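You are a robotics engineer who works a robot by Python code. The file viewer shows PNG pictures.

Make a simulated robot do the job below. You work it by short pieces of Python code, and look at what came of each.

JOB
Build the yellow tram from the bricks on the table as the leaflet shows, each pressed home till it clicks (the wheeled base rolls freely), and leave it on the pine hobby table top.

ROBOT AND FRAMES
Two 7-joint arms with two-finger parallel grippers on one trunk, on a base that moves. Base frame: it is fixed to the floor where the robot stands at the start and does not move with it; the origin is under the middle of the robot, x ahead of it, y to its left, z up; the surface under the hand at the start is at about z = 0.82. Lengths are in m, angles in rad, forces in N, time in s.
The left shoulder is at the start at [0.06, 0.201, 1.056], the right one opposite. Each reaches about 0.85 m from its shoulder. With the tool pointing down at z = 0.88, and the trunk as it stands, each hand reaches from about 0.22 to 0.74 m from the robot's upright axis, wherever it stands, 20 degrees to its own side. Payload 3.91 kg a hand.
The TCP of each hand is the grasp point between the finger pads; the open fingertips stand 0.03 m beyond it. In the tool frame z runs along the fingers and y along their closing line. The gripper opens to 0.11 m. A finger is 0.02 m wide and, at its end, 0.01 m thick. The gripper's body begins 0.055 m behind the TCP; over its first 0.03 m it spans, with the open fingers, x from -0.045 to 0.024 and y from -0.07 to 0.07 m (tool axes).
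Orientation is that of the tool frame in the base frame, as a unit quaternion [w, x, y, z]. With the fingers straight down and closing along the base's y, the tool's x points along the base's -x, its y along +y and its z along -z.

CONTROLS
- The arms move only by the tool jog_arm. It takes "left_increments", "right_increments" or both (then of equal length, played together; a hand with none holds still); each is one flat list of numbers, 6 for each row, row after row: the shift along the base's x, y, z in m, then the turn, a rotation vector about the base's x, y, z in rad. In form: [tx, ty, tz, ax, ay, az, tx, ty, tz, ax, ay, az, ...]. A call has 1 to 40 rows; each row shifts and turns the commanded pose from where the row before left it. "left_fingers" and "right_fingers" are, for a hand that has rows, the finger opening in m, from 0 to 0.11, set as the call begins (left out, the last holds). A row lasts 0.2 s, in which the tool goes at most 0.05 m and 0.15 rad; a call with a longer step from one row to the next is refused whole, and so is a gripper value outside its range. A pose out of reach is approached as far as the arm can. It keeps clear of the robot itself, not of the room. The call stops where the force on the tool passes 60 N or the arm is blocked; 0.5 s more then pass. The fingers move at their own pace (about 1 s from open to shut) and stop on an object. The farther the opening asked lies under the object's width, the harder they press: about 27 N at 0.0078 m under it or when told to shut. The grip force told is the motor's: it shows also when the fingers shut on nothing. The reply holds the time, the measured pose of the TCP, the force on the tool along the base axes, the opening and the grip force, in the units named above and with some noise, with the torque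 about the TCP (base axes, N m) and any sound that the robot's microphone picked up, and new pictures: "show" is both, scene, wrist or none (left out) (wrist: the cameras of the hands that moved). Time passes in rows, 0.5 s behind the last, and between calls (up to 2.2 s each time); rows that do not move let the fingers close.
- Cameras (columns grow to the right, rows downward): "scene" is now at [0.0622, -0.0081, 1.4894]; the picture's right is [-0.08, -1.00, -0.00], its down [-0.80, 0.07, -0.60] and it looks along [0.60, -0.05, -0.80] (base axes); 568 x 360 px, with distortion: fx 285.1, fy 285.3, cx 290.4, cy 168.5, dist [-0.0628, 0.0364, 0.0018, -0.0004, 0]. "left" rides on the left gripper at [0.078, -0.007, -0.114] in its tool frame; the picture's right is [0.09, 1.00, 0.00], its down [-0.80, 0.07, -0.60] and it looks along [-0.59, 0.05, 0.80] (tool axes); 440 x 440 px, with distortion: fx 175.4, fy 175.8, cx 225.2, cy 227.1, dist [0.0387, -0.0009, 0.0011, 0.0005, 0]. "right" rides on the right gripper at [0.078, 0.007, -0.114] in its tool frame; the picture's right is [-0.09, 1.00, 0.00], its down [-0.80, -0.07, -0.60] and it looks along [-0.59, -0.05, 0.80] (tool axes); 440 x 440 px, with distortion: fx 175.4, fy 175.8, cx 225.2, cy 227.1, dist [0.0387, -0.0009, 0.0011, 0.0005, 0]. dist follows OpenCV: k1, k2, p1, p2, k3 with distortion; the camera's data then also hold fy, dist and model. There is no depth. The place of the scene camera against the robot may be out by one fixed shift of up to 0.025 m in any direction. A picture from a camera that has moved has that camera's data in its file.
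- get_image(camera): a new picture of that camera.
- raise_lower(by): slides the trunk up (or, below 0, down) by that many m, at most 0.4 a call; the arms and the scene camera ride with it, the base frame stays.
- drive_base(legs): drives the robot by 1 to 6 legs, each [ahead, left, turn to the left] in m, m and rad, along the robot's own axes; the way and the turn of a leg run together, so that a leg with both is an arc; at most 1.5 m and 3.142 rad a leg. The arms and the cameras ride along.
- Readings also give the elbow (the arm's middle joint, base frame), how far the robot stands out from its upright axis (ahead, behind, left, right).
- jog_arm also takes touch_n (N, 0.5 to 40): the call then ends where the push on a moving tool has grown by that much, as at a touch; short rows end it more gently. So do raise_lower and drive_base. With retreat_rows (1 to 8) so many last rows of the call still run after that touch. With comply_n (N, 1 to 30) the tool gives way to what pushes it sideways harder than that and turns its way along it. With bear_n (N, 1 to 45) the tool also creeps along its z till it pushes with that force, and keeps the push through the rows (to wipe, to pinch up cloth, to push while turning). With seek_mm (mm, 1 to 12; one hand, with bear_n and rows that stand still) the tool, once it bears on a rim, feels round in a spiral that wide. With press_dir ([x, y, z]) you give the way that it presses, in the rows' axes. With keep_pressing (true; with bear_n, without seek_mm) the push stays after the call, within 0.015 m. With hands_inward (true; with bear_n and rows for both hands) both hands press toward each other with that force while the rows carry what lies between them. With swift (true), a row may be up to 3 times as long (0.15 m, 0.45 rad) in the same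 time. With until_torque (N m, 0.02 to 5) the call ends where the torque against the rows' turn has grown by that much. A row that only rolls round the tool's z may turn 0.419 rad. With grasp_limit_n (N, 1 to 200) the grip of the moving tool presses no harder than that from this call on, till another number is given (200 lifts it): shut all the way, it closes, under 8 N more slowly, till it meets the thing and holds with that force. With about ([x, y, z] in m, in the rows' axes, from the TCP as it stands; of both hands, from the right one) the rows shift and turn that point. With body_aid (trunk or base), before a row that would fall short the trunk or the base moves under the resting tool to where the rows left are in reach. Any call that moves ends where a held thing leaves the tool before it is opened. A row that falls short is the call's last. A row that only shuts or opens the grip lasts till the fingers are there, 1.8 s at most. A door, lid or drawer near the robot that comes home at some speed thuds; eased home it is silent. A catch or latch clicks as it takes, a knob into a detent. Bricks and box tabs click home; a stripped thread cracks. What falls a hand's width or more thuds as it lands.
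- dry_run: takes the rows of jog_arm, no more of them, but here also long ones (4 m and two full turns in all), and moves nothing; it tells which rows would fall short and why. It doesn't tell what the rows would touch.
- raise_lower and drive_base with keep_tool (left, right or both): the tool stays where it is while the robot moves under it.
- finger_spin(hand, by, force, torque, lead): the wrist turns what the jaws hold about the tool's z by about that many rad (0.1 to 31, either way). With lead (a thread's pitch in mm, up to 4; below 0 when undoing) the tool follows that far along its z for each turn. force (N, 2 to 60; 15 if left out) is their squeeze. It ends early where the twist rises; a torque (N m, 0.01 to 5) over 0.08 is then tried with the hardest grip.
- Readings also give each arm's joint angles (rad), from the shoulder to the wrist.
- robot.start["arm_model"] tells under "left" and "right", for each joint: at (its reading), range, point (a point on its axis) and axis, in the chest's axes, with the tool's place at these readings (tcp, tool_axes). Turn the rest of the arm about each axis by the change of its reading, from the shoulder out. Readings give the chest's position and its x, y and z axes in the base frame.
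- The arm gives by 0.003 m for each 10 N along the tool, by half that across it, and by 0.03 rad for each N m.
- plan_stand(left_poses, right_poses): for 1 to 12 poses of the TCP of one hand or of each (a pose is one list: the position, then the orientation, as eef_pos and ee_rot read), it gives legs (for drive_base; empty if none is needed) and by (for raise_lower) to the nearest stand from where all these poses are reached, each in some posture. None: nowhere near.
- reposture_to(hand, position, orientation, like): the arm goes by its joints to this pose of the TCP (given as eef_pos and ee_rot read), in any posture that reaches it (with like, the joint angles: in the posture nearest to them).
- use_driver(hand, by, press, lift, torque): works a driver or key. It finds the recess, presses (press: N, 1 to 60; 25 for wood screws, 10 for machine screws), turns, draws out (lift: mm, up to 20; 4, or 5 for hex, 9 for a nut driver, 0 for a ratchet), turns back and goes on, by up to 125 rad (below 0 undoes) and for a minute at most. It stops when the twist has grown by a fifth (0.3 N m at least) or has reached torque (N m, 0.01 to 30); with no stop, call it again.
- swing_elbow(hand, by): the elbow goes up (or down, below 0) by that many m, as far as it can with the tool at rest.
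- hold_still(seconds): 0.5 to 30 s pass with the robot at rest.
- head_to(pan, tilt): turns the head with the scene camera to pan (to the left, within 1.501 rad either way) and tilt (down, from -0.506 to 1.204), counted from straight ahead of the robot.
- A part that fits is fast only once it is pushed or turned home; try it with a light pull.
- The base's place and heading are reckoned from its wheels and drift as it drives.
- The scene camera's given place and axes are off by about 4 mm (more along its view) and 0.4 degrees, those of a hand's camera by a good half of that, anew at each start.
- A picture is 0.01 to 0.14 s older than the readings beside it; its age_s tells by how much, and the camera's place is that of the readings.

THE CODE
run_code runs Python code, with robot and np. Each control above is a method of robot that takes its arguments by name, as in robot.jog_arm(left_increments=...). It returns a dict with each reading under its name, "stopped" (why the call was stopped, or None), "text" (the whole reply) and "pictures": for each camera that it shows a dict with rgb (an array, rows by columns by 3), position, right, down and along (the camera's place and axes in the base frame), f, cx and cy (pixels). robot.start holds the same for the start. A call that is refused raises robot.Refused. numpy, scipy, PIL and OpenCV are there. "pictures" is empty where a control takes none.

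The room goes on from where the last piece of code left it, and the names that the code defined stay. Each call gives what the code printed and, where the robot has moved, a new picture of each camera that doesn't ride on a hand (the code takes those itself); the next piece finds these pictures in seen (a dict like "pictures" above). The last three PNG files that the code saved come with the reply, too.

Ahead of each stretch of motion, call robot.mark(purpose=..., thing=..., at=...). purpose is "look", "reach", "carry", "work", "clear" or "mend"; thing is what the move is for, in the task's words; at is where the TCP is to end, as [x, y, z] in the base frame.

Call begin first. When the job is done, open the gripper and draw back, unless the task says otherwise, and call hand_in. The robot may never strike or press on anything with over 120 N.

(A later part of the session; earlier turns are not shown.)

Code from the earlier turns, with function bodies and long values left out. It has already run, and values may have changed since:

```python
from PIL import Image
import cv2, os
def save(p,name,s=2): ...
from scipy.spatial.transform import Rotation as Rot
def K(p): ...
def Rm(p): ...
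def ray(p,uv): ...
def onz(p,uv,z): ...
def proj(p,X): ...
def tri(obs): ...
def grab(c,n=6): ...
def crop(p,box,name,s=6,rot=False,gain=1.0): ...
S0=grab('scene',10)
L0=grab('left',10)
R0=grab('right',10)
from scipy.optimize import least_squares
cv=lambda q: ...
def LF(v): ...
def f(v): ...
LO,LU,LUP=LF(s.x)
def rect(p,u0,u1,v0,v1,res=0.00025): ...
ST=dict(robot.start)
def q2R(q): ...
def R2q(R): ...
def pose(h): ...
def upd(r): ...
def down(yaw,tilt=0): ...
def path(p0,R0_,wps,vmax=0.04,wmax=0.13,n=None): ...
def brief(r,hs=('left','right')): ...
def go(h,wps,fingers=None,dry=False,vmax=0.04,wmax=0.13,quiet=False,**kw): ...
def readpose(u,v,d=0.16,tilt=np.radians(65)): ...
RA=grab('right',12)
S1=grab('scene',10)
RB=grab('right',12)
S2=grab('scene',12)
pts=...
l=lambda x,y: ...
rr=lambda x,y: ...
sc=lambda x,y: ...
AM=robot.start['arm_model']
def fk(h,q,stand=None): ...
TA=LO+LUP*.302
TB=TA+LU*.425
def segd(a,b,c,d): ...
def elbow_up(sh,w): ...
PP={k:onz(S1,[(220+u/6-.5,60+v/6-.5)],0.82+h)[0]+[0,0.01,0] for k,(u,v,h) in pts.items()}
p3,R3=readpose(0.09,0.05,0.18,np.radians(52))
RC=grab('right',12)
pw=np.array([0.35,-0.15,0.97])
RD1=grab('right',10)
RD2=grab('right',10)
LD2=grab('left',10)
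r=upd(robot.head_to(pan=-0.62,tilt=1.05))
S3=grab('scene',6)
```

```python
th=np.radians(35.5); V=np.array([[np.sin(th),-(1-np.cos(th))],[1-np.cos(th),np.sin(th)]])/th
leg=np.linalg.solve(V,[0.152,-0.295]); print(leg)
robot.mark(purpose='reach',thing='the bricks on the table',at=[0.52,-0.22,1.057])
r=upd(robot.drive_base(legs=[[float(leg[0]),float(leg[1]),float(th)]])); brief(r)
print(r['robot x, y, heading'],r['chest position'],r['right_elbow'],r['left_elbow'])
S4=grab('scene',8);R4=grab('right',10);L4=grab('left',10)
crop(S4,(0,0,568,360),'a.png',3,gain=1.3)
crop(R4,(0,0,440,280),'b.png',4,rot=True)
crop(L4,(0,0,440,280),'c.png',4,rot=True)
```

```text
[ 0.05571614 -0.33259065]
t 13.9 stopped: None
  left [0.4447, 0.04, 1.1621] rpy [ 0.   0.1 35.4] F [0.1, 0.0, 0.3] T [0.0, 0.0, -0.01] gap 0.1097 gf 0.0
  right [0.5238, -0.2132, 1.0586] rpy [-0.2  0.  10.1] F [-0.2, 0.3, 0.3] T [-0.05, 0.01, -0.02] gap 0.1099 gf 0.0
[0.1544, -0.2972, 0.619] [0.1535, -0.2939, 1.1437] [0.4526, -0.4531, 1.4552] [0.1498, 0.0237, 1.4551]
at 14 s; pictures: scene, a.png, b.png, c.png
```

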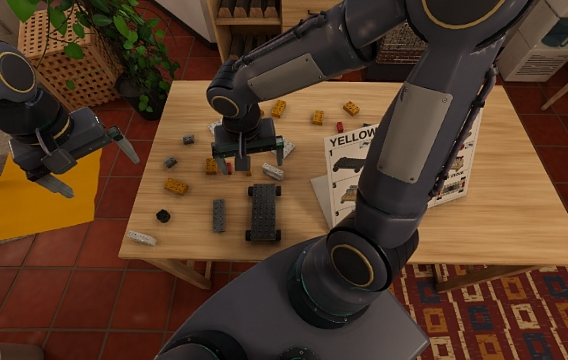

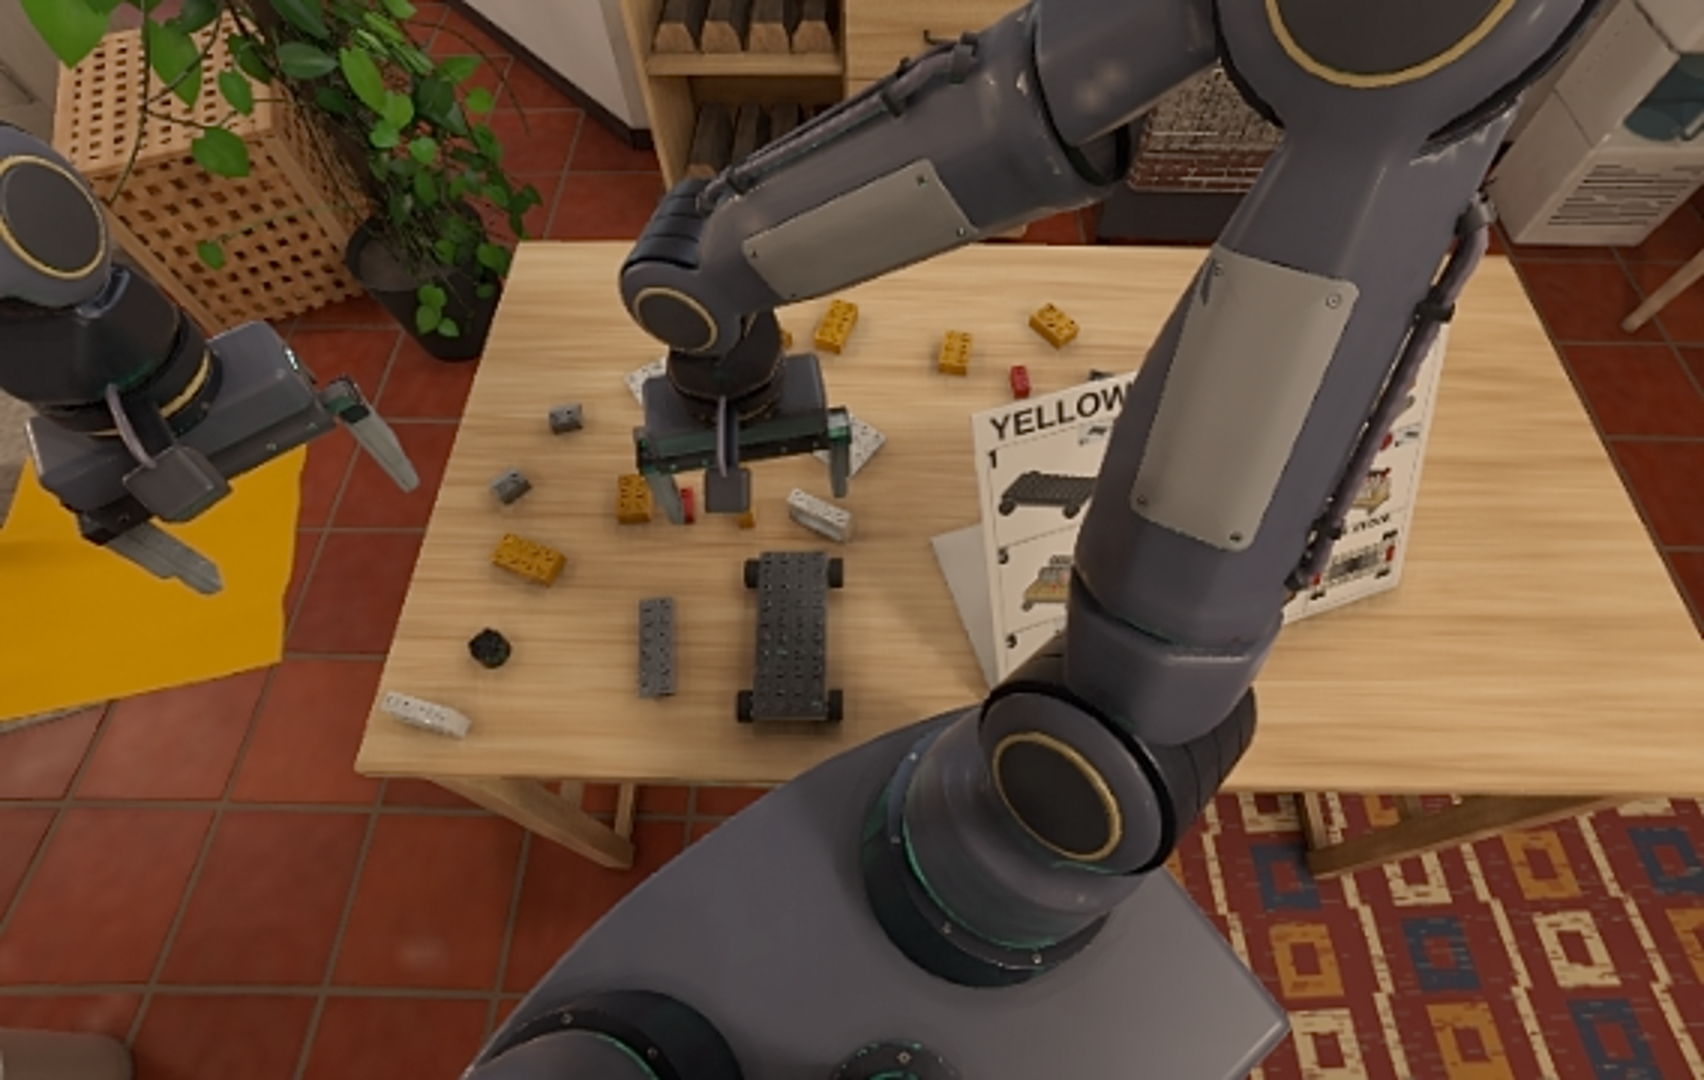

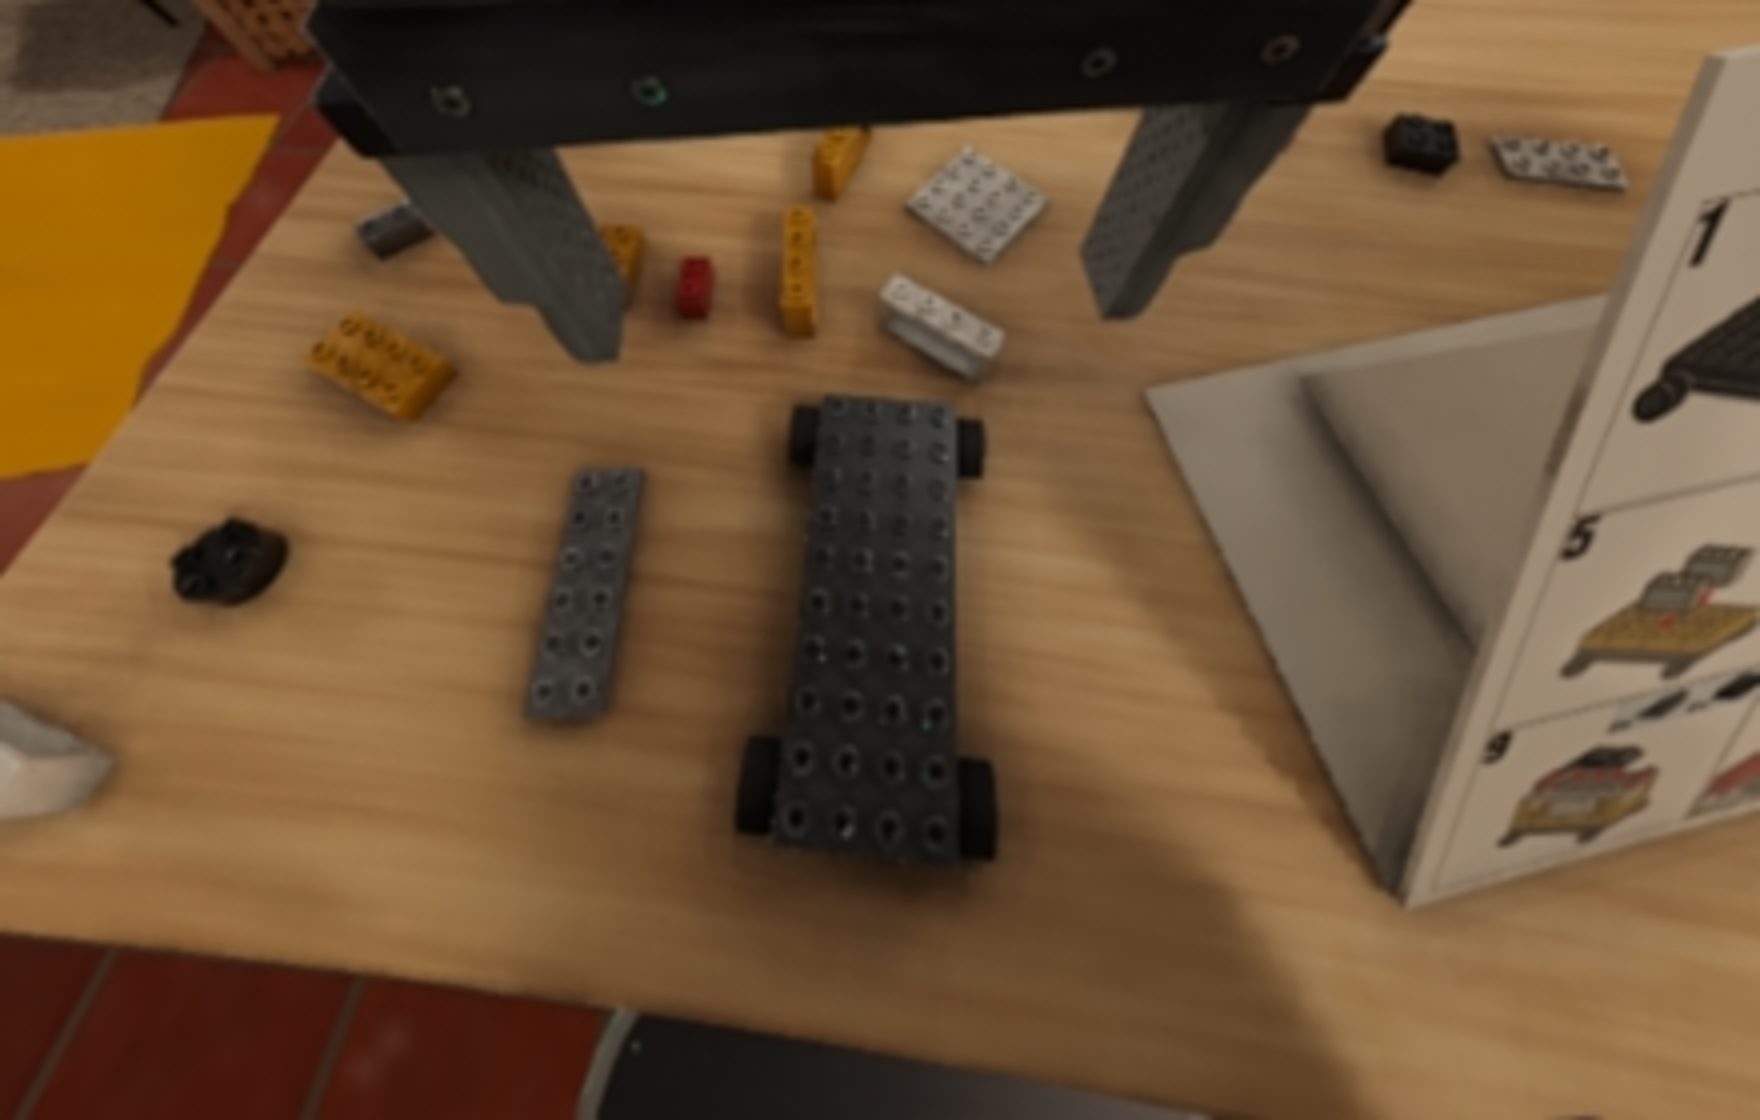

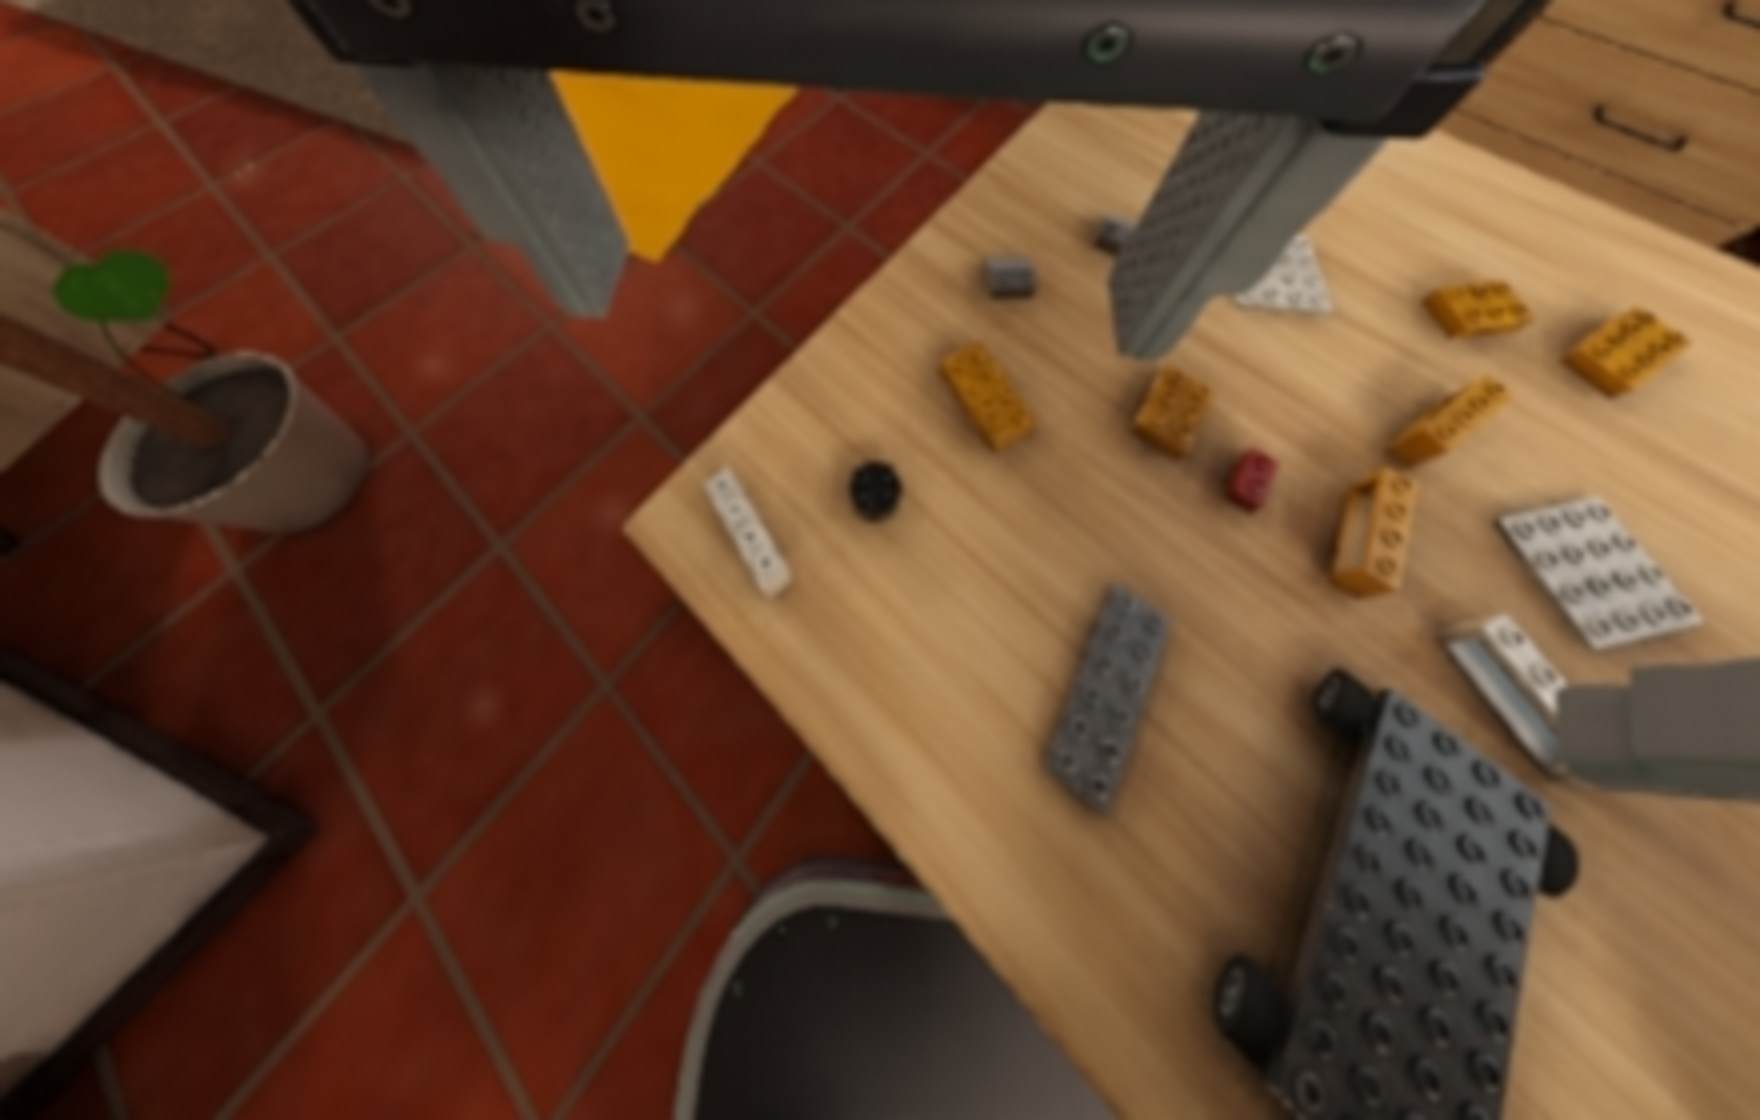

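```python
from scipy.ndimage import map_coordinates, gaussian_filter
ps=[robot.get_image(camera='right')['pictures']['right'] for i in range(4)]
print([q['position'] for q in ps],[q['along'] for q in ps], np.std([q['rgb'].astype(float) for q in ps],0).mean())
PIT=0.016; BH=0.0192; PH=0.0064; SH=0.0036; SR=0.0048
def poly(V,F):
    V=np.array(V,float); c=V.mean(0); pl=[]; E=set()
    for f in F:
        n=np.cross(V[f[1]]-V[f[0]],V[f[2]]-V[f[0]]); n/=np.linalg.norm(n)
        if n@(V[f[0]]-c)<0: n=-n
        pl.append(np.r_[n,n@V[f[0]]])
        for i in range(len(f)): E.add(tuple(sorted((f[i],f[(i+1)%len(f)]))))
    return dict(V=V,F=F,pl=np.array(pl),E=sorted(E))
BF=[(0,1,2,3),(4,5,6,7),(0,1,5,4),(1,2,6,5),(2,3,7,6),(3,0,4,7)]
def box(x0,x1,y0,y1,z0,z1): return poly([(x0,y0,z0),(x1,y0,z0),(x1,y1,z0),(x0,y1,z0),(x0,y0,z1),(x1,y0,z1),(x1,y1,z1),(x0,y1,z1)],BF)
def prism(pts2,a0,a1,ax):
    n=len(pts2)
    mk={'z':lambda p,a:(p[0],p[1],a),'y':lambda p,a:(p[0],a,p[1])}[ax]
    V=[mk(p,a0) for p in pts2]+[mk(p,a1) for p in pts2]
    F=[tuple(range(n)),tuple(range(n,2*n))]+[(i,(i+1)%n,n+(i+1)%n,n+i) for i in range(n)]
    return poly(V,F)
def circ(r,n=16,c=(0,0)): return [(c[0]+r*np.cos(a),c[1]+r*np.sin(a)) for a in np.arange(n)*2*np.pi/n]
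def edge_samples(P,step=0.003,skip=None):
    o=[]
    for a,b in P['E']:
        A,B=P['V'][a],P['V'][b]; L=np.linalg.norm(B-A)
        if skip and skip(A,B): continue
        n=max(1,int(round((L-0.003)/step)))
        for s in (np.linspace(0.002,L-0.002,n) if n>1 else [L/2]): o.append(np.r_[A+(B-A)*s/L,(B-A)/L,1.])
    return o
def circ_samples(c,r,n,w): return [np.r_[c[0]+r*np.cos(a),c[1]+r*np.sin(a),c[2],-np.sin(a),np.cos(a),0,w] for a in np.arange(n)*2*np.pi/n]
def model(kind,nx,ny,h):
    g=0.0001; a=nx*PIT/2-g; b=ny*PIT/2-g
    studs=[((i-(nx-1)/2)*PIT,(j-(ny-1)/2)*PIT,h) for i in range(nx) for j in range(ny)]
    if kind=='box': parts=[box(-a,a,-b,b,0,h)]; S=edge_samples(parts[0])
    elif kind=='slope':  # slope falls toward +x
        parts=[prism([(-a,0),(a,0),(a,0.0034),(0,h),(-a,h)],-b,b,'y')]; S=edge_samples(parts[0]); studs=[s for s in studs if s[0]<0]
    elif kind=='round':
        parts=[prism(circ(a,32),0,h,'z')]; S=circ_samples((0,0,h),a,32,1)+circ_samples((0,0,0),a,32,1)
    elif kind=='base':  # origin on the deck top
        parts=[box(-a,a,-b,b,-0.0064,0)]; S=edge_samples(parts[0],skip=lambda A,B:min(A[2],B[2])<-1e-4); studs=[(s[0],s[1],0) for s in studs]; h=0
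    return dict(parts=parts,S=np.array(S),studs=np.array(studs),h=h,nx=nx,ny=ny,kind=kind)
def mkmodels():
    global MD
    MD=dict(b23=model('box',3,2,BH),b24=model('box',4,2,BH),b12=model('box',2,1,BH),b22=model('box',2,2,BH),win=model('box',4,1,2*BH),p44=model('box',4,4,PH),p24=model('box',4,2,PH),p26=model('box',6,2,PH),slope=model('slope',2,2,BH),round=model('round',2,2,BH),base=model('base',10,4,0))
mkmodels()
def T4(x,y,z,yaw,rx=0,ry=0):
    T=np.eye(4); T[:3,:3]=Rot.from_euler('xyz',[rx,ry,yaw]).as_matrix(); T[:3,3]=(x,y,z); return T
def ap(T,X): return np.asarray(X)@T[:3,:3].T+T[:3,3]
def hit_poly(P,o,X,eps=3e-4):
    # segment from camera o to points X passes through the shrunk convex part?
    n=P['pl'][:,:3]; d=P['pl'][:,3]-eps*0.2
    D=X-o; den=D@n.T; num=d-n@o
    with np.errstate(divide='ignore',invalid='ignore'): t=num/den
    t0=np.where(den<0,t,-np.inf).max(1); t1=np.where(den>0,t,np.inf).min(1)
    L=np.linalg.norm(D,axis=1)
    return (np.maximum(t0,0)<np.minimum(t1,1-eps/L))
def hit_studs(st,o,X,r=None):
    r=r or SR+0.0005
    out=np.zeros(len(X),bool); D=X-o
    for z in np.unique(st[:,2]):
        s=st[st[:,2]==z]
        for zz in (z+SH,z+SH/2,z+0.0005):
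            t=(zz-o[2])/D[:,2]; Q=o[:2]+D[:,:2]*t[:,None]
            out|=(t<1-1e-3)&(t>0)&((np.linalg.norm(Q[:,None]-s[None,:,:2],axis=2)<r).any(1))
    return out
def hidden(cam,X,scene):
    out=np.zeros(len(X),bool)
    for m,T in scene:
        Ti=np.linalg.inv(T); o=ap(Ti,cam); Y=ap(Ti,X)
        for P in m['parts']: out|=hit_poly(P,o,Y)
        if len(m['studs']): out|=hit_studs(m['studs'],o,Y)
    return out
CAL={'left':np.zeros(6),'right':np.zeros(6),'scene':np.zeros(6)}
MOUNT={}
def cc(p,cal=None):
    c=CAL[p['cam']] if cal is None else cal
    M=Rm(p); q=dict(p); q['position']=p['position']+c[:3]@M
    M2=Rot.from_rotvec(c[3:]).as_matrix().T@M
    q['right'],q['down'],q['along']=M2
    return q
for p in (R0,RA,RB,RC,RD1,RD2,R4): p['cam']='right'
for p in (L0,LD2,L4): p['cam']='left'
for p in (S0,S1,S2,S3,S4): p['cam']='scene'
def overlay(p,scene,name=None,box_=None,s=8,occ=(),pts=None,gain=1.3,margin=10,ret=False):
    q=cc(p); segs=[]
    for m,T in scene:
        S=list(m['S'][:,:3])
        for st in m['studs']: S+=[c[:3] for c in circ_samples(st+[0,0,SH],SR,14,1)]
        X=ap(T,np.array(S)); X=X[~hidden(q['position'],X,list(scene)+list(occ))]
        if len(X): segs.append(proj(q,X))
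    U=np.vstack(segs)
    H,W=p['rgb'].shape[:2]
    if box_ is None: box_=(max(0,int(U[:,0].min())-margin),max(0,int(U[:,1].min())-margin),min(W,int(U[:,0].max())+margin),min(H,int(U[:,1].max())+margin))
    a=(255*(p['rgb']/255.)**(1/gain)).astype(np.uint8)
    im=Image.fromarray(a).crop(box_)
    if s is None: s=max(2,int(min(1500/im.width,1100/im.height)))
    im=np.array(im.resize((im.width*s,im.height*s),Image.BICUBIC))
    for u in U: cv2.circle(im,(int(round((u[0]-box_[0]+.5)*s-.5)),int(round((u[1]-box_[1]+.5)*s-.5))),1 if s<7 else 2,(0,255,255),-1)
    if pts is not None:
        for u in pts: cv2.circle(im,(int(round((u[0]-box_[0]+.5)*s-.5)),int(round((u[1]-box_[1]+.5)*s-.5))),1,(255,0,0),-1)
    im=Image.fromarray(im)
    if p['cam']!='scene': im=im.rotate(180)
    if ret: return im
    im.save(name)
rv=lambda x,y:(440-x/4-.5,280-y/4-.5)
cs=[(825,395),(955,403),(958,862),(772,845)]
cl=[(1390,690),(1548,800),None,(1268,1075)]
for a,b in zip(cs,cl):
    if b: print(tri([(R4,rv(*a)),(L4,rv(*b))]))
print(onz(R4,[rv(*a) for a in cs],0.855))
```

```text
[array([ 0.4456, -0.222 ,  1.1735]), array([ 0.4456, -0.222 ,  1.1735]), array([ 0.4456, -0.222 ,  1.1735]), array([ 0.4456, -0.222 ,  1.1735])] [array([ 0.5903,  0.0487, -0.8057]), array([ 0.5903,  0.0487, -0.8057]), array([ 0.5903,  0.0487, -0.8057]), array([ 0.5903,  0.0487, -0.8057])] 3.1749264879197487
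(array([ 0.57348001, -0.19676722,  0.84365508]), [array([ 0. , -0.4]), array([-0.1,  0.3])])
(array([ 0.57578879, -0.25975506,  0.84472821]), [array([0., 0.]), array([ 0., -0.])])
(array([ 0.41349073, -0.19745539,  0.83849061]), [array([-0. , -0.3]), array([0. , 0.3])])
[[ 0.56979396 -0.19756028  0.855     ]
 [ 0.57170639 -0.25857626  0.855     ]
 [ 0.41696512 -0.26022345  0.855     ]
 [ 0.41537022 -0.19857307  0.855     ]]
at 14 s; pictures: none, as the robot has not moved
```

```python
for p in (L0,LD2,L4,RD1,RD2,R4): print(p['position'],p['right'],p['along'])
print(ST['right_joint angles'],ST['left_joint angles'])
print(fk('right',ST['right_joint angles'])[0][7],ST['right_eef_pos'])
r=robot.dry_run(right_increments=[0,0,0,0,0,0]); print(r.keys())
```

```text
[0.3564 0.0965 1.1863] [-0.0874  0.9962  0.0013] [ 0.5918  0.0529 -0.8043]
[0.3558 0.0958 1.2741] [-8.860e-02  9.961e-01 -4.000e-04] [ 0.591   0.0522 -0.8051]
[ 0.3849 -0.0097  1.2741] [-6.480e-01  7.617e-01 -2.000e-04] [ 0.452   0.3842 -0.805 ]
[ 0.2832 -0.1112  1.0842] [ 0.5059  0.8625 -0.0091] [ 0.5082 -0.3067 -0.8048]
[ 0.2829 -0.1108  1.1719] [ 0.5037  0.8639 -0.0056] [ 0.5088 -0.3019 -0.8062]
[ 0.4456 -0.222   1.1735] [-0.0913  0.9958 -0.0068] [ 0.5903  0.0487 -0.8057]
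[-0.127, 0.281, 0.202, 2.126, -0.496, 0.923, 1.105] [-0.391, 0.387, 0.045, 1.639, -0.347, 1.286, 0.56]
[ 0.52236056 -0.21545046  1.05916872] [0.5238, -0.2132, 1.0586]
dict_keys(['stopped', 'text', 'every row is in reach', 'pictures'])
at 14 s; pictures: scene
```

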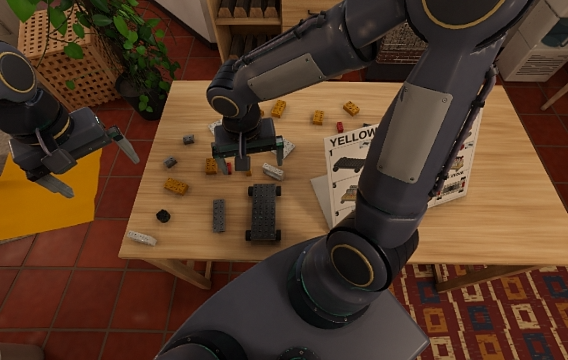

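```python
def prep(p):
    if 'F' not in p:
        a=p['rgb'].astype(np.float32)/255
        p['F']=np.log(a+0.15)
    return p['F']
def samp(F,U):
    sh=U.shape[:-1]; u=U.reshape(-1,1,2).astype(np.float32)
    out=[cv2.remap(F,u[i:i+30000,:,0],u[i:i+30000,:,1],cv2.INTER_CUBIC,borderMode=cv2.BORDER_REPLICATE) for i in range(0,len(u),30000)]
    return np.concatenate(out).reshape(sh+(3,))
TOOLM={'right':dict(t=np.array([0.078,0.007,-0.114]),M=None),'left':dict(t=np.array([0.078,-0.007,-0.114]),M=None)}
for h,p in (('left',L0),('right',R0)): TOOLM[h]['M']=Rm(p)@q2R(robot.start[h+'_ee_rot']).as_matrix()
print(TOOLM)
def toolT(p):
    m=TOOLM[p['cam']]; R=Rm(p).T@m['M']; T=np.eye(4); T[:3,:3]=R; T[:3,3]=p['position']-R@m['t']; return T
def gripper(gap):
    g=gap/2; parts=[box(-.047,.027,-.075,.075,-.10,-.053),box(-.04,.04,-.1,.1,-.14,-.075)]
    for s in (1,-1):
        ys=sorted([s*(g-0.0005),s*(g+.012)]); parts.append(box(-.0115,.0115,ys[0],ys[1],-.06,.031))
        ys=sorted([s*(g-0.0005),s*(g+.019)]); parts.append(box(-.0115,.0115,ys[0],ys[1],-.06,.008))
    return dict(parts=parts,studs=np.zeros((0,3)),S=np.zeros((0,7)))
for p in (R0,RA,RB,RC,RD1,RD2,R4,L0,LD2,L4): p['gap']=0.11
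def selfocc(p): return [(gripper(p['gap']),toolT(p))] if p['cam']!='scene' else []
def vis_samples(p,m,T,occ=(),studs=False):
    q=cc(p); S=m['S']
    if studs: S=np.vstack([S]+[circ_samples(st+[0,0,SH],SR,8,studs) for st in m['studs']])
    X=ap(T,S[:,:3]); ok=~hidden(q['position'],X,[(m,T)]+list(occ)+selfocc(p))
    U=proj(q,X); H,W=p['rgb'].shape[:2]
    ok&=(U[:,0]>3)&(U[:,0]<W-4)&(U[:,1]>3)&(U[:,1]<H-4)&((X-q['position'])@q['along']>0.02)
    return S[ok]
def normals(q,T,S):
    X=ap(T,S[:,:3]); U=proj(q,X); t=proj(q,X+S[:,3:6]@T[:3,:3].T*1e-4)-U; t/=np.linalg.norm(t,axis=1)[:,None]+1e-12
    return U,t,np.c_[-t[:,1],t[:,0]]
def search(p,T,S,rad=2.0):
    q=cc(p); U,t,n=normals(q,T,S); F=prep(p)
    d=np.arange(-rad-.75,rad+.76,.25)
    pr=np.mean([samp(F,U[:,None]+n[:,None]*d[None,:,None]+t[:,None]*k) for k in (-1,0,1)],0)
    g=np.linalg.norm(pr[:,4:]-pr[:,:-4],axis=2); dd=d[2:-2]
    ismax=(g[:,1:-1]>=g[:,2:])&(g[:,1:-1]>=g[:,:-2])
    sc=np.where(ismax,g[:,1:-1]*np.exp(-.5*(dd[1:-1]/(rad*.7))**2),0); i=sc.argmax(1)+1; r=np.arange(len(g))
    a,b,c=g[r,i-1],g[r,i],g[r,i+1]; off=dd[i]+.25*np.clip((a-c)/(2*(a-2*b+c)-1e-9),-1,1)
    w=np.clip((b-0.02)/0.12,0,1)*(sc.max(1)>0)*S[:,6]
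    return dict(P=S[:,:3],U=U+n*off[:,None],n=n,w=w,off=off)
def resid(q,T,c): return ((proj(q,ap(T,c['P']))-c['U'])*c['n']).sum(1)*c['w']
def score(p,T,S):
    q=cc(p); U,t,n=normals(q,T,S); F=prep(p)
    g=np.linalg.norm(samp(F,U+n*.7)-samp(F,U-n*.7),axis=1)
    return (np.minimum(g,.35)*S[:,6]).sum()
def coarse(ps,m,v,z,rx=.008,ra=8,occ=(),dx=None,da=None):
    v=np.array(v,float)
    for it in range(2):
        Ss=[vis_samples(p,m,T4(v[0],v[1],z,v[2]),occ) for p in ps]
        dx_=dx or rx/5; da_=da or ra/4; best=(-1,None)
        for a in np.radians(np.arange(-ra,ra+.01,da_)):
            T=T4(v[0],v[1],z,v[2]+a)
            g=np.arange(-rx,rx+1e-6,dx_); D=np.array([(x,y,0) for x in g for y in g]); tot=np.zeros(len(D))
            for p,S in zip(ps,Ss):
                if len(S)==0: continue
                q=cc(p); U,t,n=normals(q,T,S); X=ap(T,S[:,:3])
                UU=proj(q,(X[None]+D[:,None]).reshape(-1,3)).reshape(len(D),len(S),2); F=prep(p)
                gg=np.linalg.norm(samp(F,UU+n*.8)-samp(F,UU-n*.8),axis=2); tot+=(np.minimum(gg,.35)*S[:,6]).sum(1)
            i=tot.argmax()
            if tot[i]>best[0]: best=(tot[i],v+[D[i,0],D[i,1],a])
        v=best[1]; rx=dx_*1.5; ra=da_*1.5; dx=da=None
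    return v
def fit(ps,m,Tf,v0,occ=(),studs=False,rads=(2.5,1.8,1.3,1.2),prior=None,scale=None):
    v=np.array(v0,float); sc=np.array(scale if scale is not None else [1e-3]*len(v))
    for rad in rads:
        cs=[]
        for p in ps:
            S=vis_samples(p,m,Tf(v),occ,studs)
            if len(S)>3: cs.append((cc(p),search(p,Tf(v),S,rad)))
        if not cs: return v,dict(n=0)
        def f(x):
            r=[resid(q,Tf(x),c) for q,c in cs]
            if prior is not None: r.append((x-np.array(v0))/np.array(prior)*0.3)
            return np.concatenate(r)
        s=least_squares(f,v,loss='cauchy',f_scale=0.35,x_scale=sc,diff_step=None); v=s.x
    w=np.concatenate([c['w'] for q,c in cs]); rms=np.sqrt(np.mean(np.minimum(s.fun[:len(w)][w>.3]**2,1)))
    sd=np.sqrt(np.diag(np.linalg.pinv(s.jac.T@s.jac)))*0.35
    return v,dict(n=int((w>.3).sum()),rms=round(float(rms),2),sd=sd,cs=cs)
ZT=0.82
OB={'A':['b23',.835,-.18,-35],'B':['b24',.866,-.255,-15],'C':['b23',.827,-.39,-10],'D':['b23',.864,-.50,40],'E':['b12',.787,-.455,5],'F':['b22',.781,-.54,0],'G':['p44',.787,-.066,40],'H':['p44',.712,-.268,50],'I':['win',.728,-.18,-15],'J':['win',.637,-.168,5],'K':['win',.61,-.244,55],'L':['b23',.64,-.057,0],'M':['b12',.632,-.11,0],'N':['slope',.732,.031,10],'O':['slope',.646,.078,30],'P':['b24',.572,.036,65],'Q':['round',.48,.052,45],'R':['win',.416,.09,70],'S':['p26',.484,-.1,0],'W':['p24',.77,-.62,65]}
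print(onz(R4,[rv(1558,162)],.826),onz(R4,[rv(1492,138),rv(1612,147),rv(1627,186),rv(1503,174)],.826), onz(R4,[rv(1422,130)],.84))
def scn(ks=None): return [(MD[OB[k][0]],T4(OB[k][1],OB[k][2],ZT,np.radians(OB[k][3]))) for k in (ks or OB)]
overlay(R4,scn(),'a.png',(0,40,440,280),4,occ=selfocc(R4))
overlay(L4,scn(),'b.png',(0,0,300,280),5,occ=selfocc(L4))
overlay(S4,scn(),'c.png',(110,80,400,260),6)
```

```text
{'right': {'t': array([ 0.078,  0.007, -0.114]), 'M': array([[-8.69540087e-02,  9.96211899e-01,  9.23640784e-04],
       [-8.00944217e-01, -6.93587517e-02, -5.94708101e-01],
       [-5.92391224e-01, -5.24520381e-02,  8.03941181e-01]])}, 'left': {'t': array([ 0.078, -0.007, -0.114]), 'M': array([[ 0.08736917,  0.99617539, -0.00110461],
       [-0.80012332,  0.06951386, -0.59579401],
       [-0.59343854,  0.05293785,  0.80313653]])}}
[[ 0.7790147  -0.63667967  0.826     ]] [[ 0.79668131 -0.60602686  0.826     ]
 [ 0.79490618 -0.67480346  0.826     ]
 [ 0.76251657 -0.66698727  0.826     ]
 [ 0.76590731 -0.5997453   0.826     ]] [[ 0.78590961 -0.55143491  0.84      ]]
at 14 s; pictures: a.png, b.png, c.png
```

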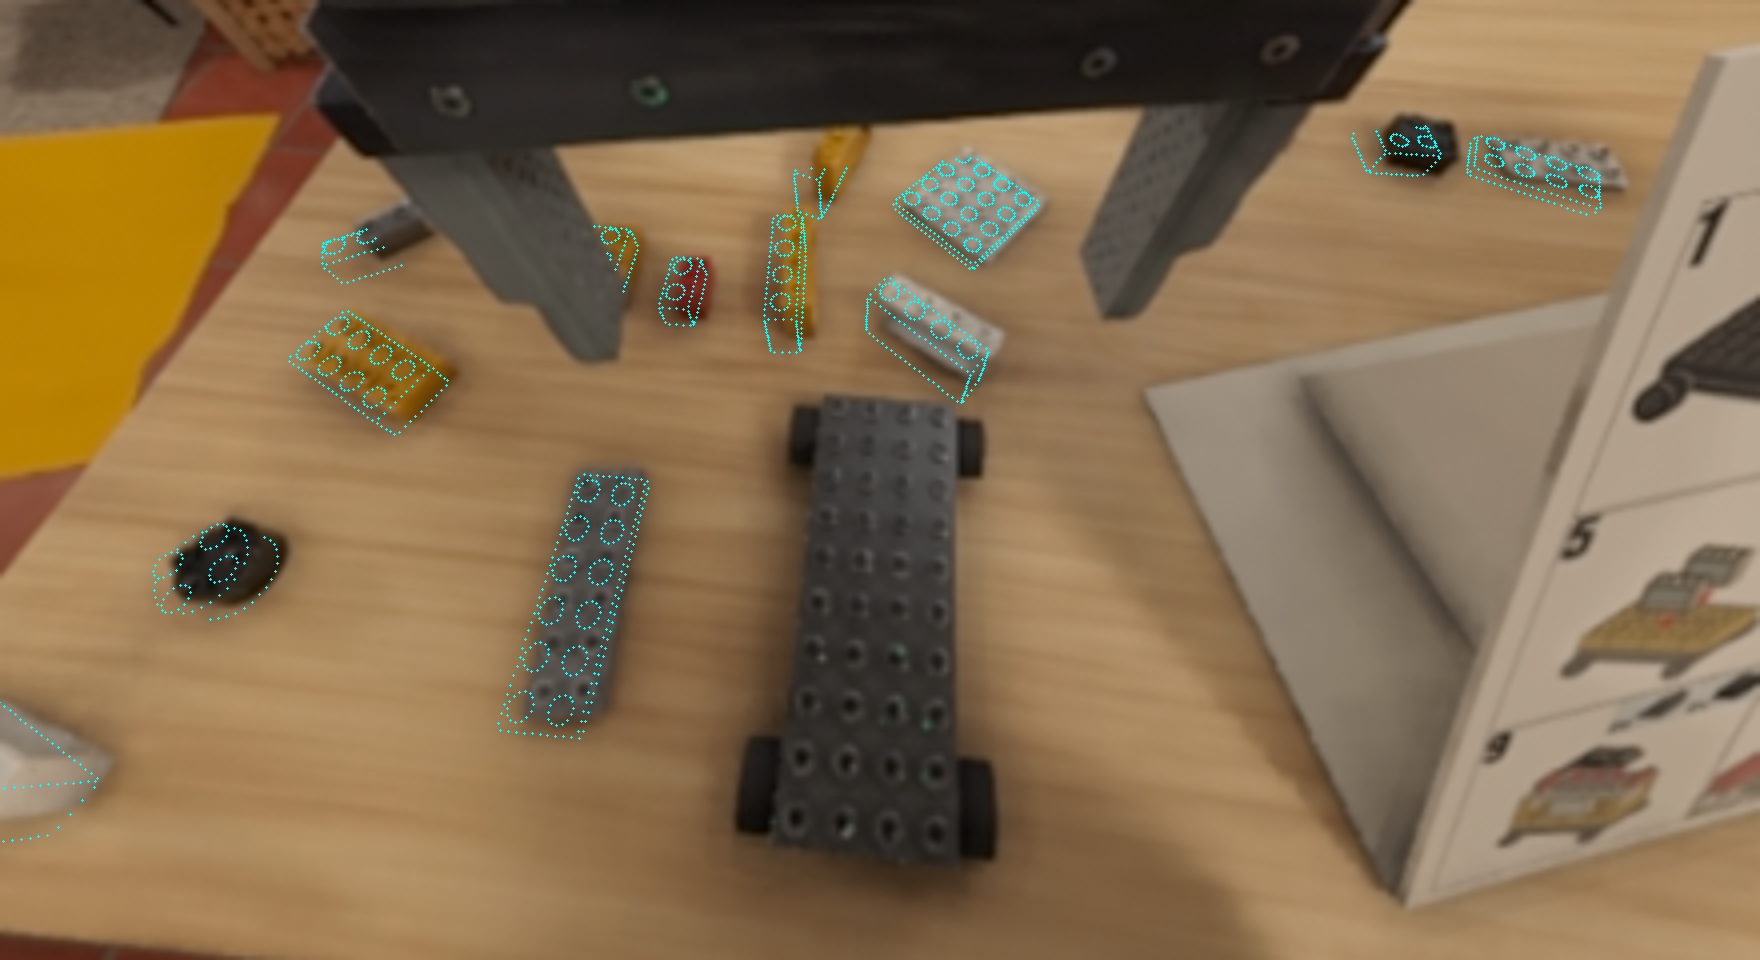

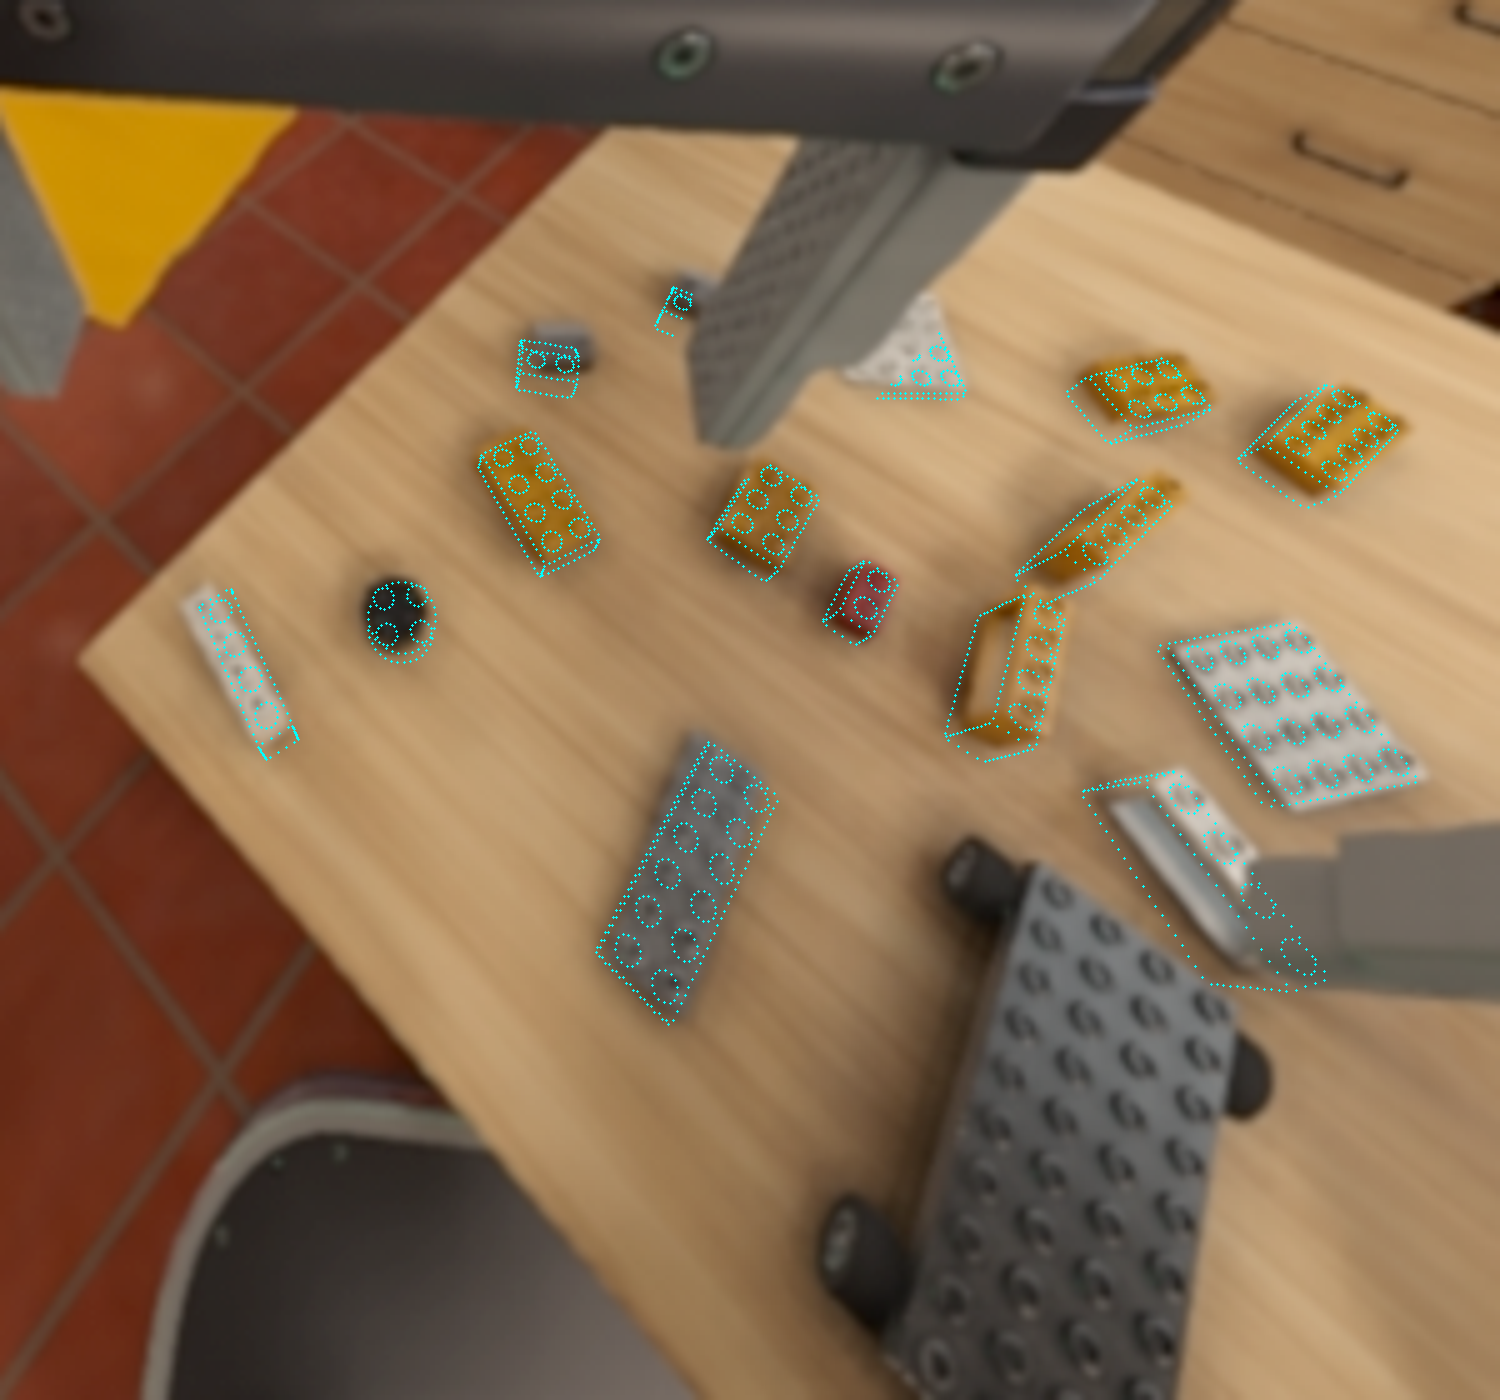

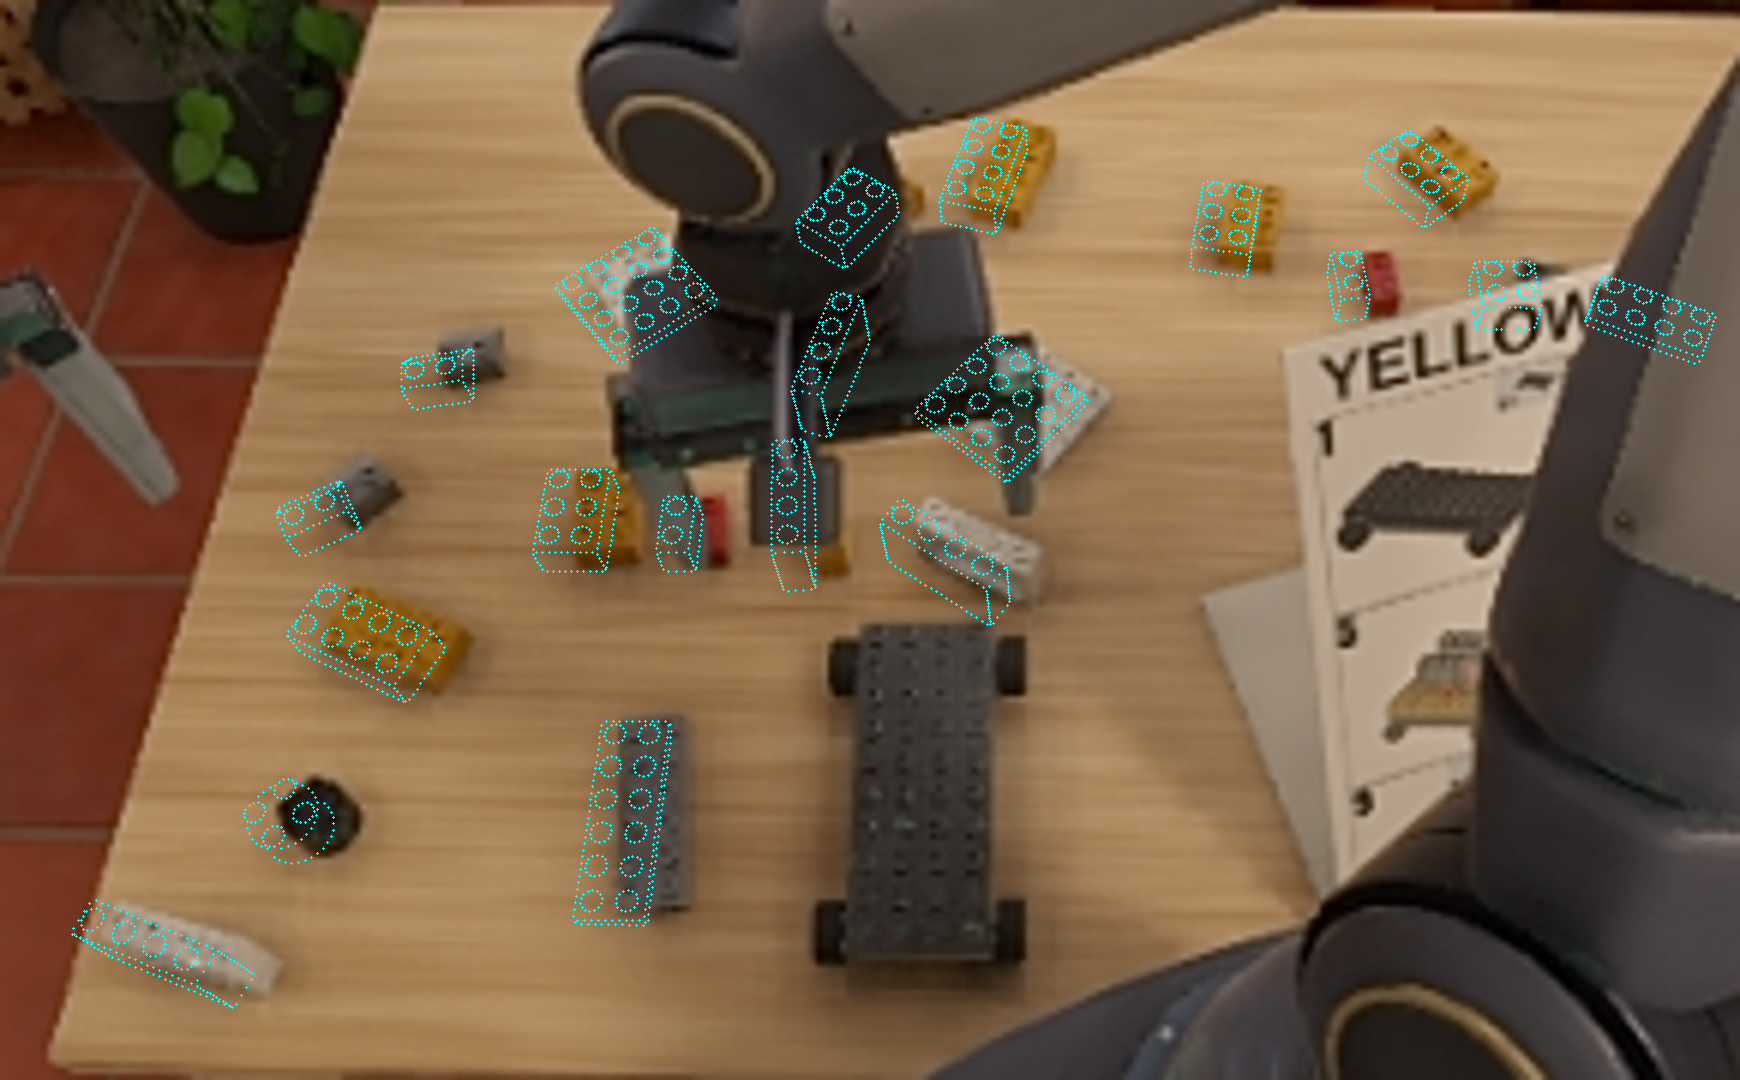

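```python
OB['W']=['p24',.779,-.637,83]; OB['F']=['b22',.783,-.552,15]; OB['O']=['slope',.652,.063,35];OB['N']=['slope',.738,.018,10]
for k in 'ABCDEGHIJKLMPQRS': OB[k][1]+=.004; OB[k][2]-=.005
ZD=0.8445
def objT(k,v=None): 
    o=OB[k] if v is None else [0]+list(v)
    return T4(o[1],o[2],ZD if k=='T' else ZT,np.radians(o[3]))
OB['T']=['base',.494,-.229,1.0]
VIEWS={'R4':(R4,'PQSMJKHFWT'),'L4':(L4,'ROQPLMJIABHST'),'R0':(R0,'PLONKST'),'L0':(L0,'RQPOSKCDET'),'RD1':(RD1,'QPOT'),'RD2':(RD2,'RQPO'),'LD2':(LD2,'RQPOS')}
FITS={}
for n,(p,ks) in VIEWS.items():
    for k in ks:
        m=MD[OB[k][0]]; z=ZD if k=='T' else ZT
        v=coarse([p],m,[OB[k][1],OB[k][2],np.radians(OB[k][3])],z,rx=.010,ra=12 if k not in 'TQ' else 3)
        v,inf=fit([p],m,lambda v:T4(v[0],v[1],z,v[2]),v,scale=[1e-3,1e-3,.02])
        FITS[n,k]=(v,inf)
for k in OB:
    print(k,' | '.join('%s %.4f %.4f %.1f n%d r%.2f'%(n,v[0],v[1],np.degrees(v[2]),i['n'],i.get('rms',0)) for (n,kk),(v,i) in FITS.items() if kk==k))
def sheet(ims,name,cols=5,sz=340):
    rows=(len(ims)+cols-1)//cols; S=Image.new('RGB',(cols*sz,rows*sz))
    for i,im in enumerate(ims):
        f=sz/max(im.size); S.paste(im.resize((int(im.width*f),int(im.height*f)),Image.LANCZOS),(i%cols*sz,i//cols*sz))
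    S.save(name)
for n,nm in (('R4','a.png'),('L4','b.png')):
    p,ks=VIEWS[n]
    sheet([overlay(p,[(MD[OB[k][0]],T4(*FITS[n,k][0][:2],ZD if k=='T' else ZT,FITS[n,k][0][2]))],s=10,margin=5,ret=True) for k in ks],nm)
```

```text
A L4 0.8458 -0.1811 -40.6 n83 r0.54
B L4 0.8723 -0.2585 -22.1 n85 r0.52
C L0 0.8180 -0.4080 -26.5 n0 r0.00
D L0 0.8550 -0.5180 23.5 n0 r0.00
E L0 0.7780 -0.4730 -11.5 n0 r0.00
F R4 0.7853 -0.5549 -12.3 n49 r0.58
G 
H R4 0.7138 -0.2739 53.3 n108 r0.46 | L4 0.7134 -0.2706 52.7 n94 r0.29
I L4 0.7391 -0.1839 -18.0 n94 r0.44
J R4 0.6450 -0.1739 7.1 n96 r0.47 | L4 0.6423 -0.1676 5.3 n96 r0.46
K R4 0.6158 -0.2505 63.0 n105 r0.47 | R0 0.6132 -0.2519 58.8 n104 r0.54 | L0 0.6158 -0.2476 62.5 n82 r0.34
L L4 0.6419 -0.0566 5.1 n74 r0.45 | R0 0.6413 -0.0675 1.1 n47 r0.43
M R4 0.6321 -0.1165 7.7 n47 r0.46 | L4 0.6329 -0.1103 2.4 n56 r0.52
N R0 0.7250 0.0050 -6.5 n0 r0.00
O L4 0.6614 0.0786 34.2 n75 r0.53 | R0 0.6599 0.0667 42.7 n58 r0.45 | L0 0.6632 0.0802 45.7 n27 r0.36 | RD1 0.6510 0.0642 0.6 n7 r0.39 | RD2 0.6543 0.0716 43.5 n60 r0.46 | LD2 0.6617 0.0780 46.4 n75 r0.39
P R4 0.5748 0.0316 67.8 n94 r0.51 | L4 0.5730 0.0392 68.6 n96 r0.38 | R0 0.5731 0.0302 68.0 n90 r0.50 | L0 0.5739 0.0396 68.9 n88 r0.30 | RD1 0.5702 0.0316 68.4 n67 r0.48 | RD2 0.5694 0.0343 67.2 n93 r0.53 | LD2 0.5726 0.0383 68.6 n85 r0.44
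Q R4 0.4839 0.0490 0.2 n35 r0.32 | L4 0.4800 0.0568 145.1 n34 r0.34 | L0 0.4809 0.0566 136.3 n39 r0.26 | RD1 0.4788 0.0481 91.1 n33 r0.42 | RD2 0.4777 0.0502 91.1 n32 r0.40 | LD2 0.4793 0.0552 152.0 n37 r0.37
R L4 0.4144 0.0971 75.8 n74 r0.19 | L0 0.4150 0.0961 75.3 n86 r0.39 | RD2 0.4136 0.0905 75.8 n95 r0.47 | LD2 0.4137 0.0949 75.5 n79 r0.37
S R4 0.4863 -0.1027 6.5 n120 r0.41 | L4 0.4826 -0.0936 6.7 n118 r0.44 | R0 0.4866 -0.1040 6.5 n113 r0.45 | L0 0.4849 -0.0979 7.4 n120 r0.45 | LD2 0.4849 -0.0976 7.1 n121 r0.58
W R4 0.7795 -0.6372 85.3 n78 r0.31
T R4 0.4945 -0.2287 0.4 n143 r0.34 | L4 0.4915 -0.2299 0.1 n95 r0.51 | R0 0.4944 -0.2285 0.1 n128 r0.35 | L0 0.4942 -0.2330 1.1 n109 r0.32 | RD1 0.4938 -0.2316 0.4 n42 r0.37
at 14 s; pictures: a.png, b.png
```

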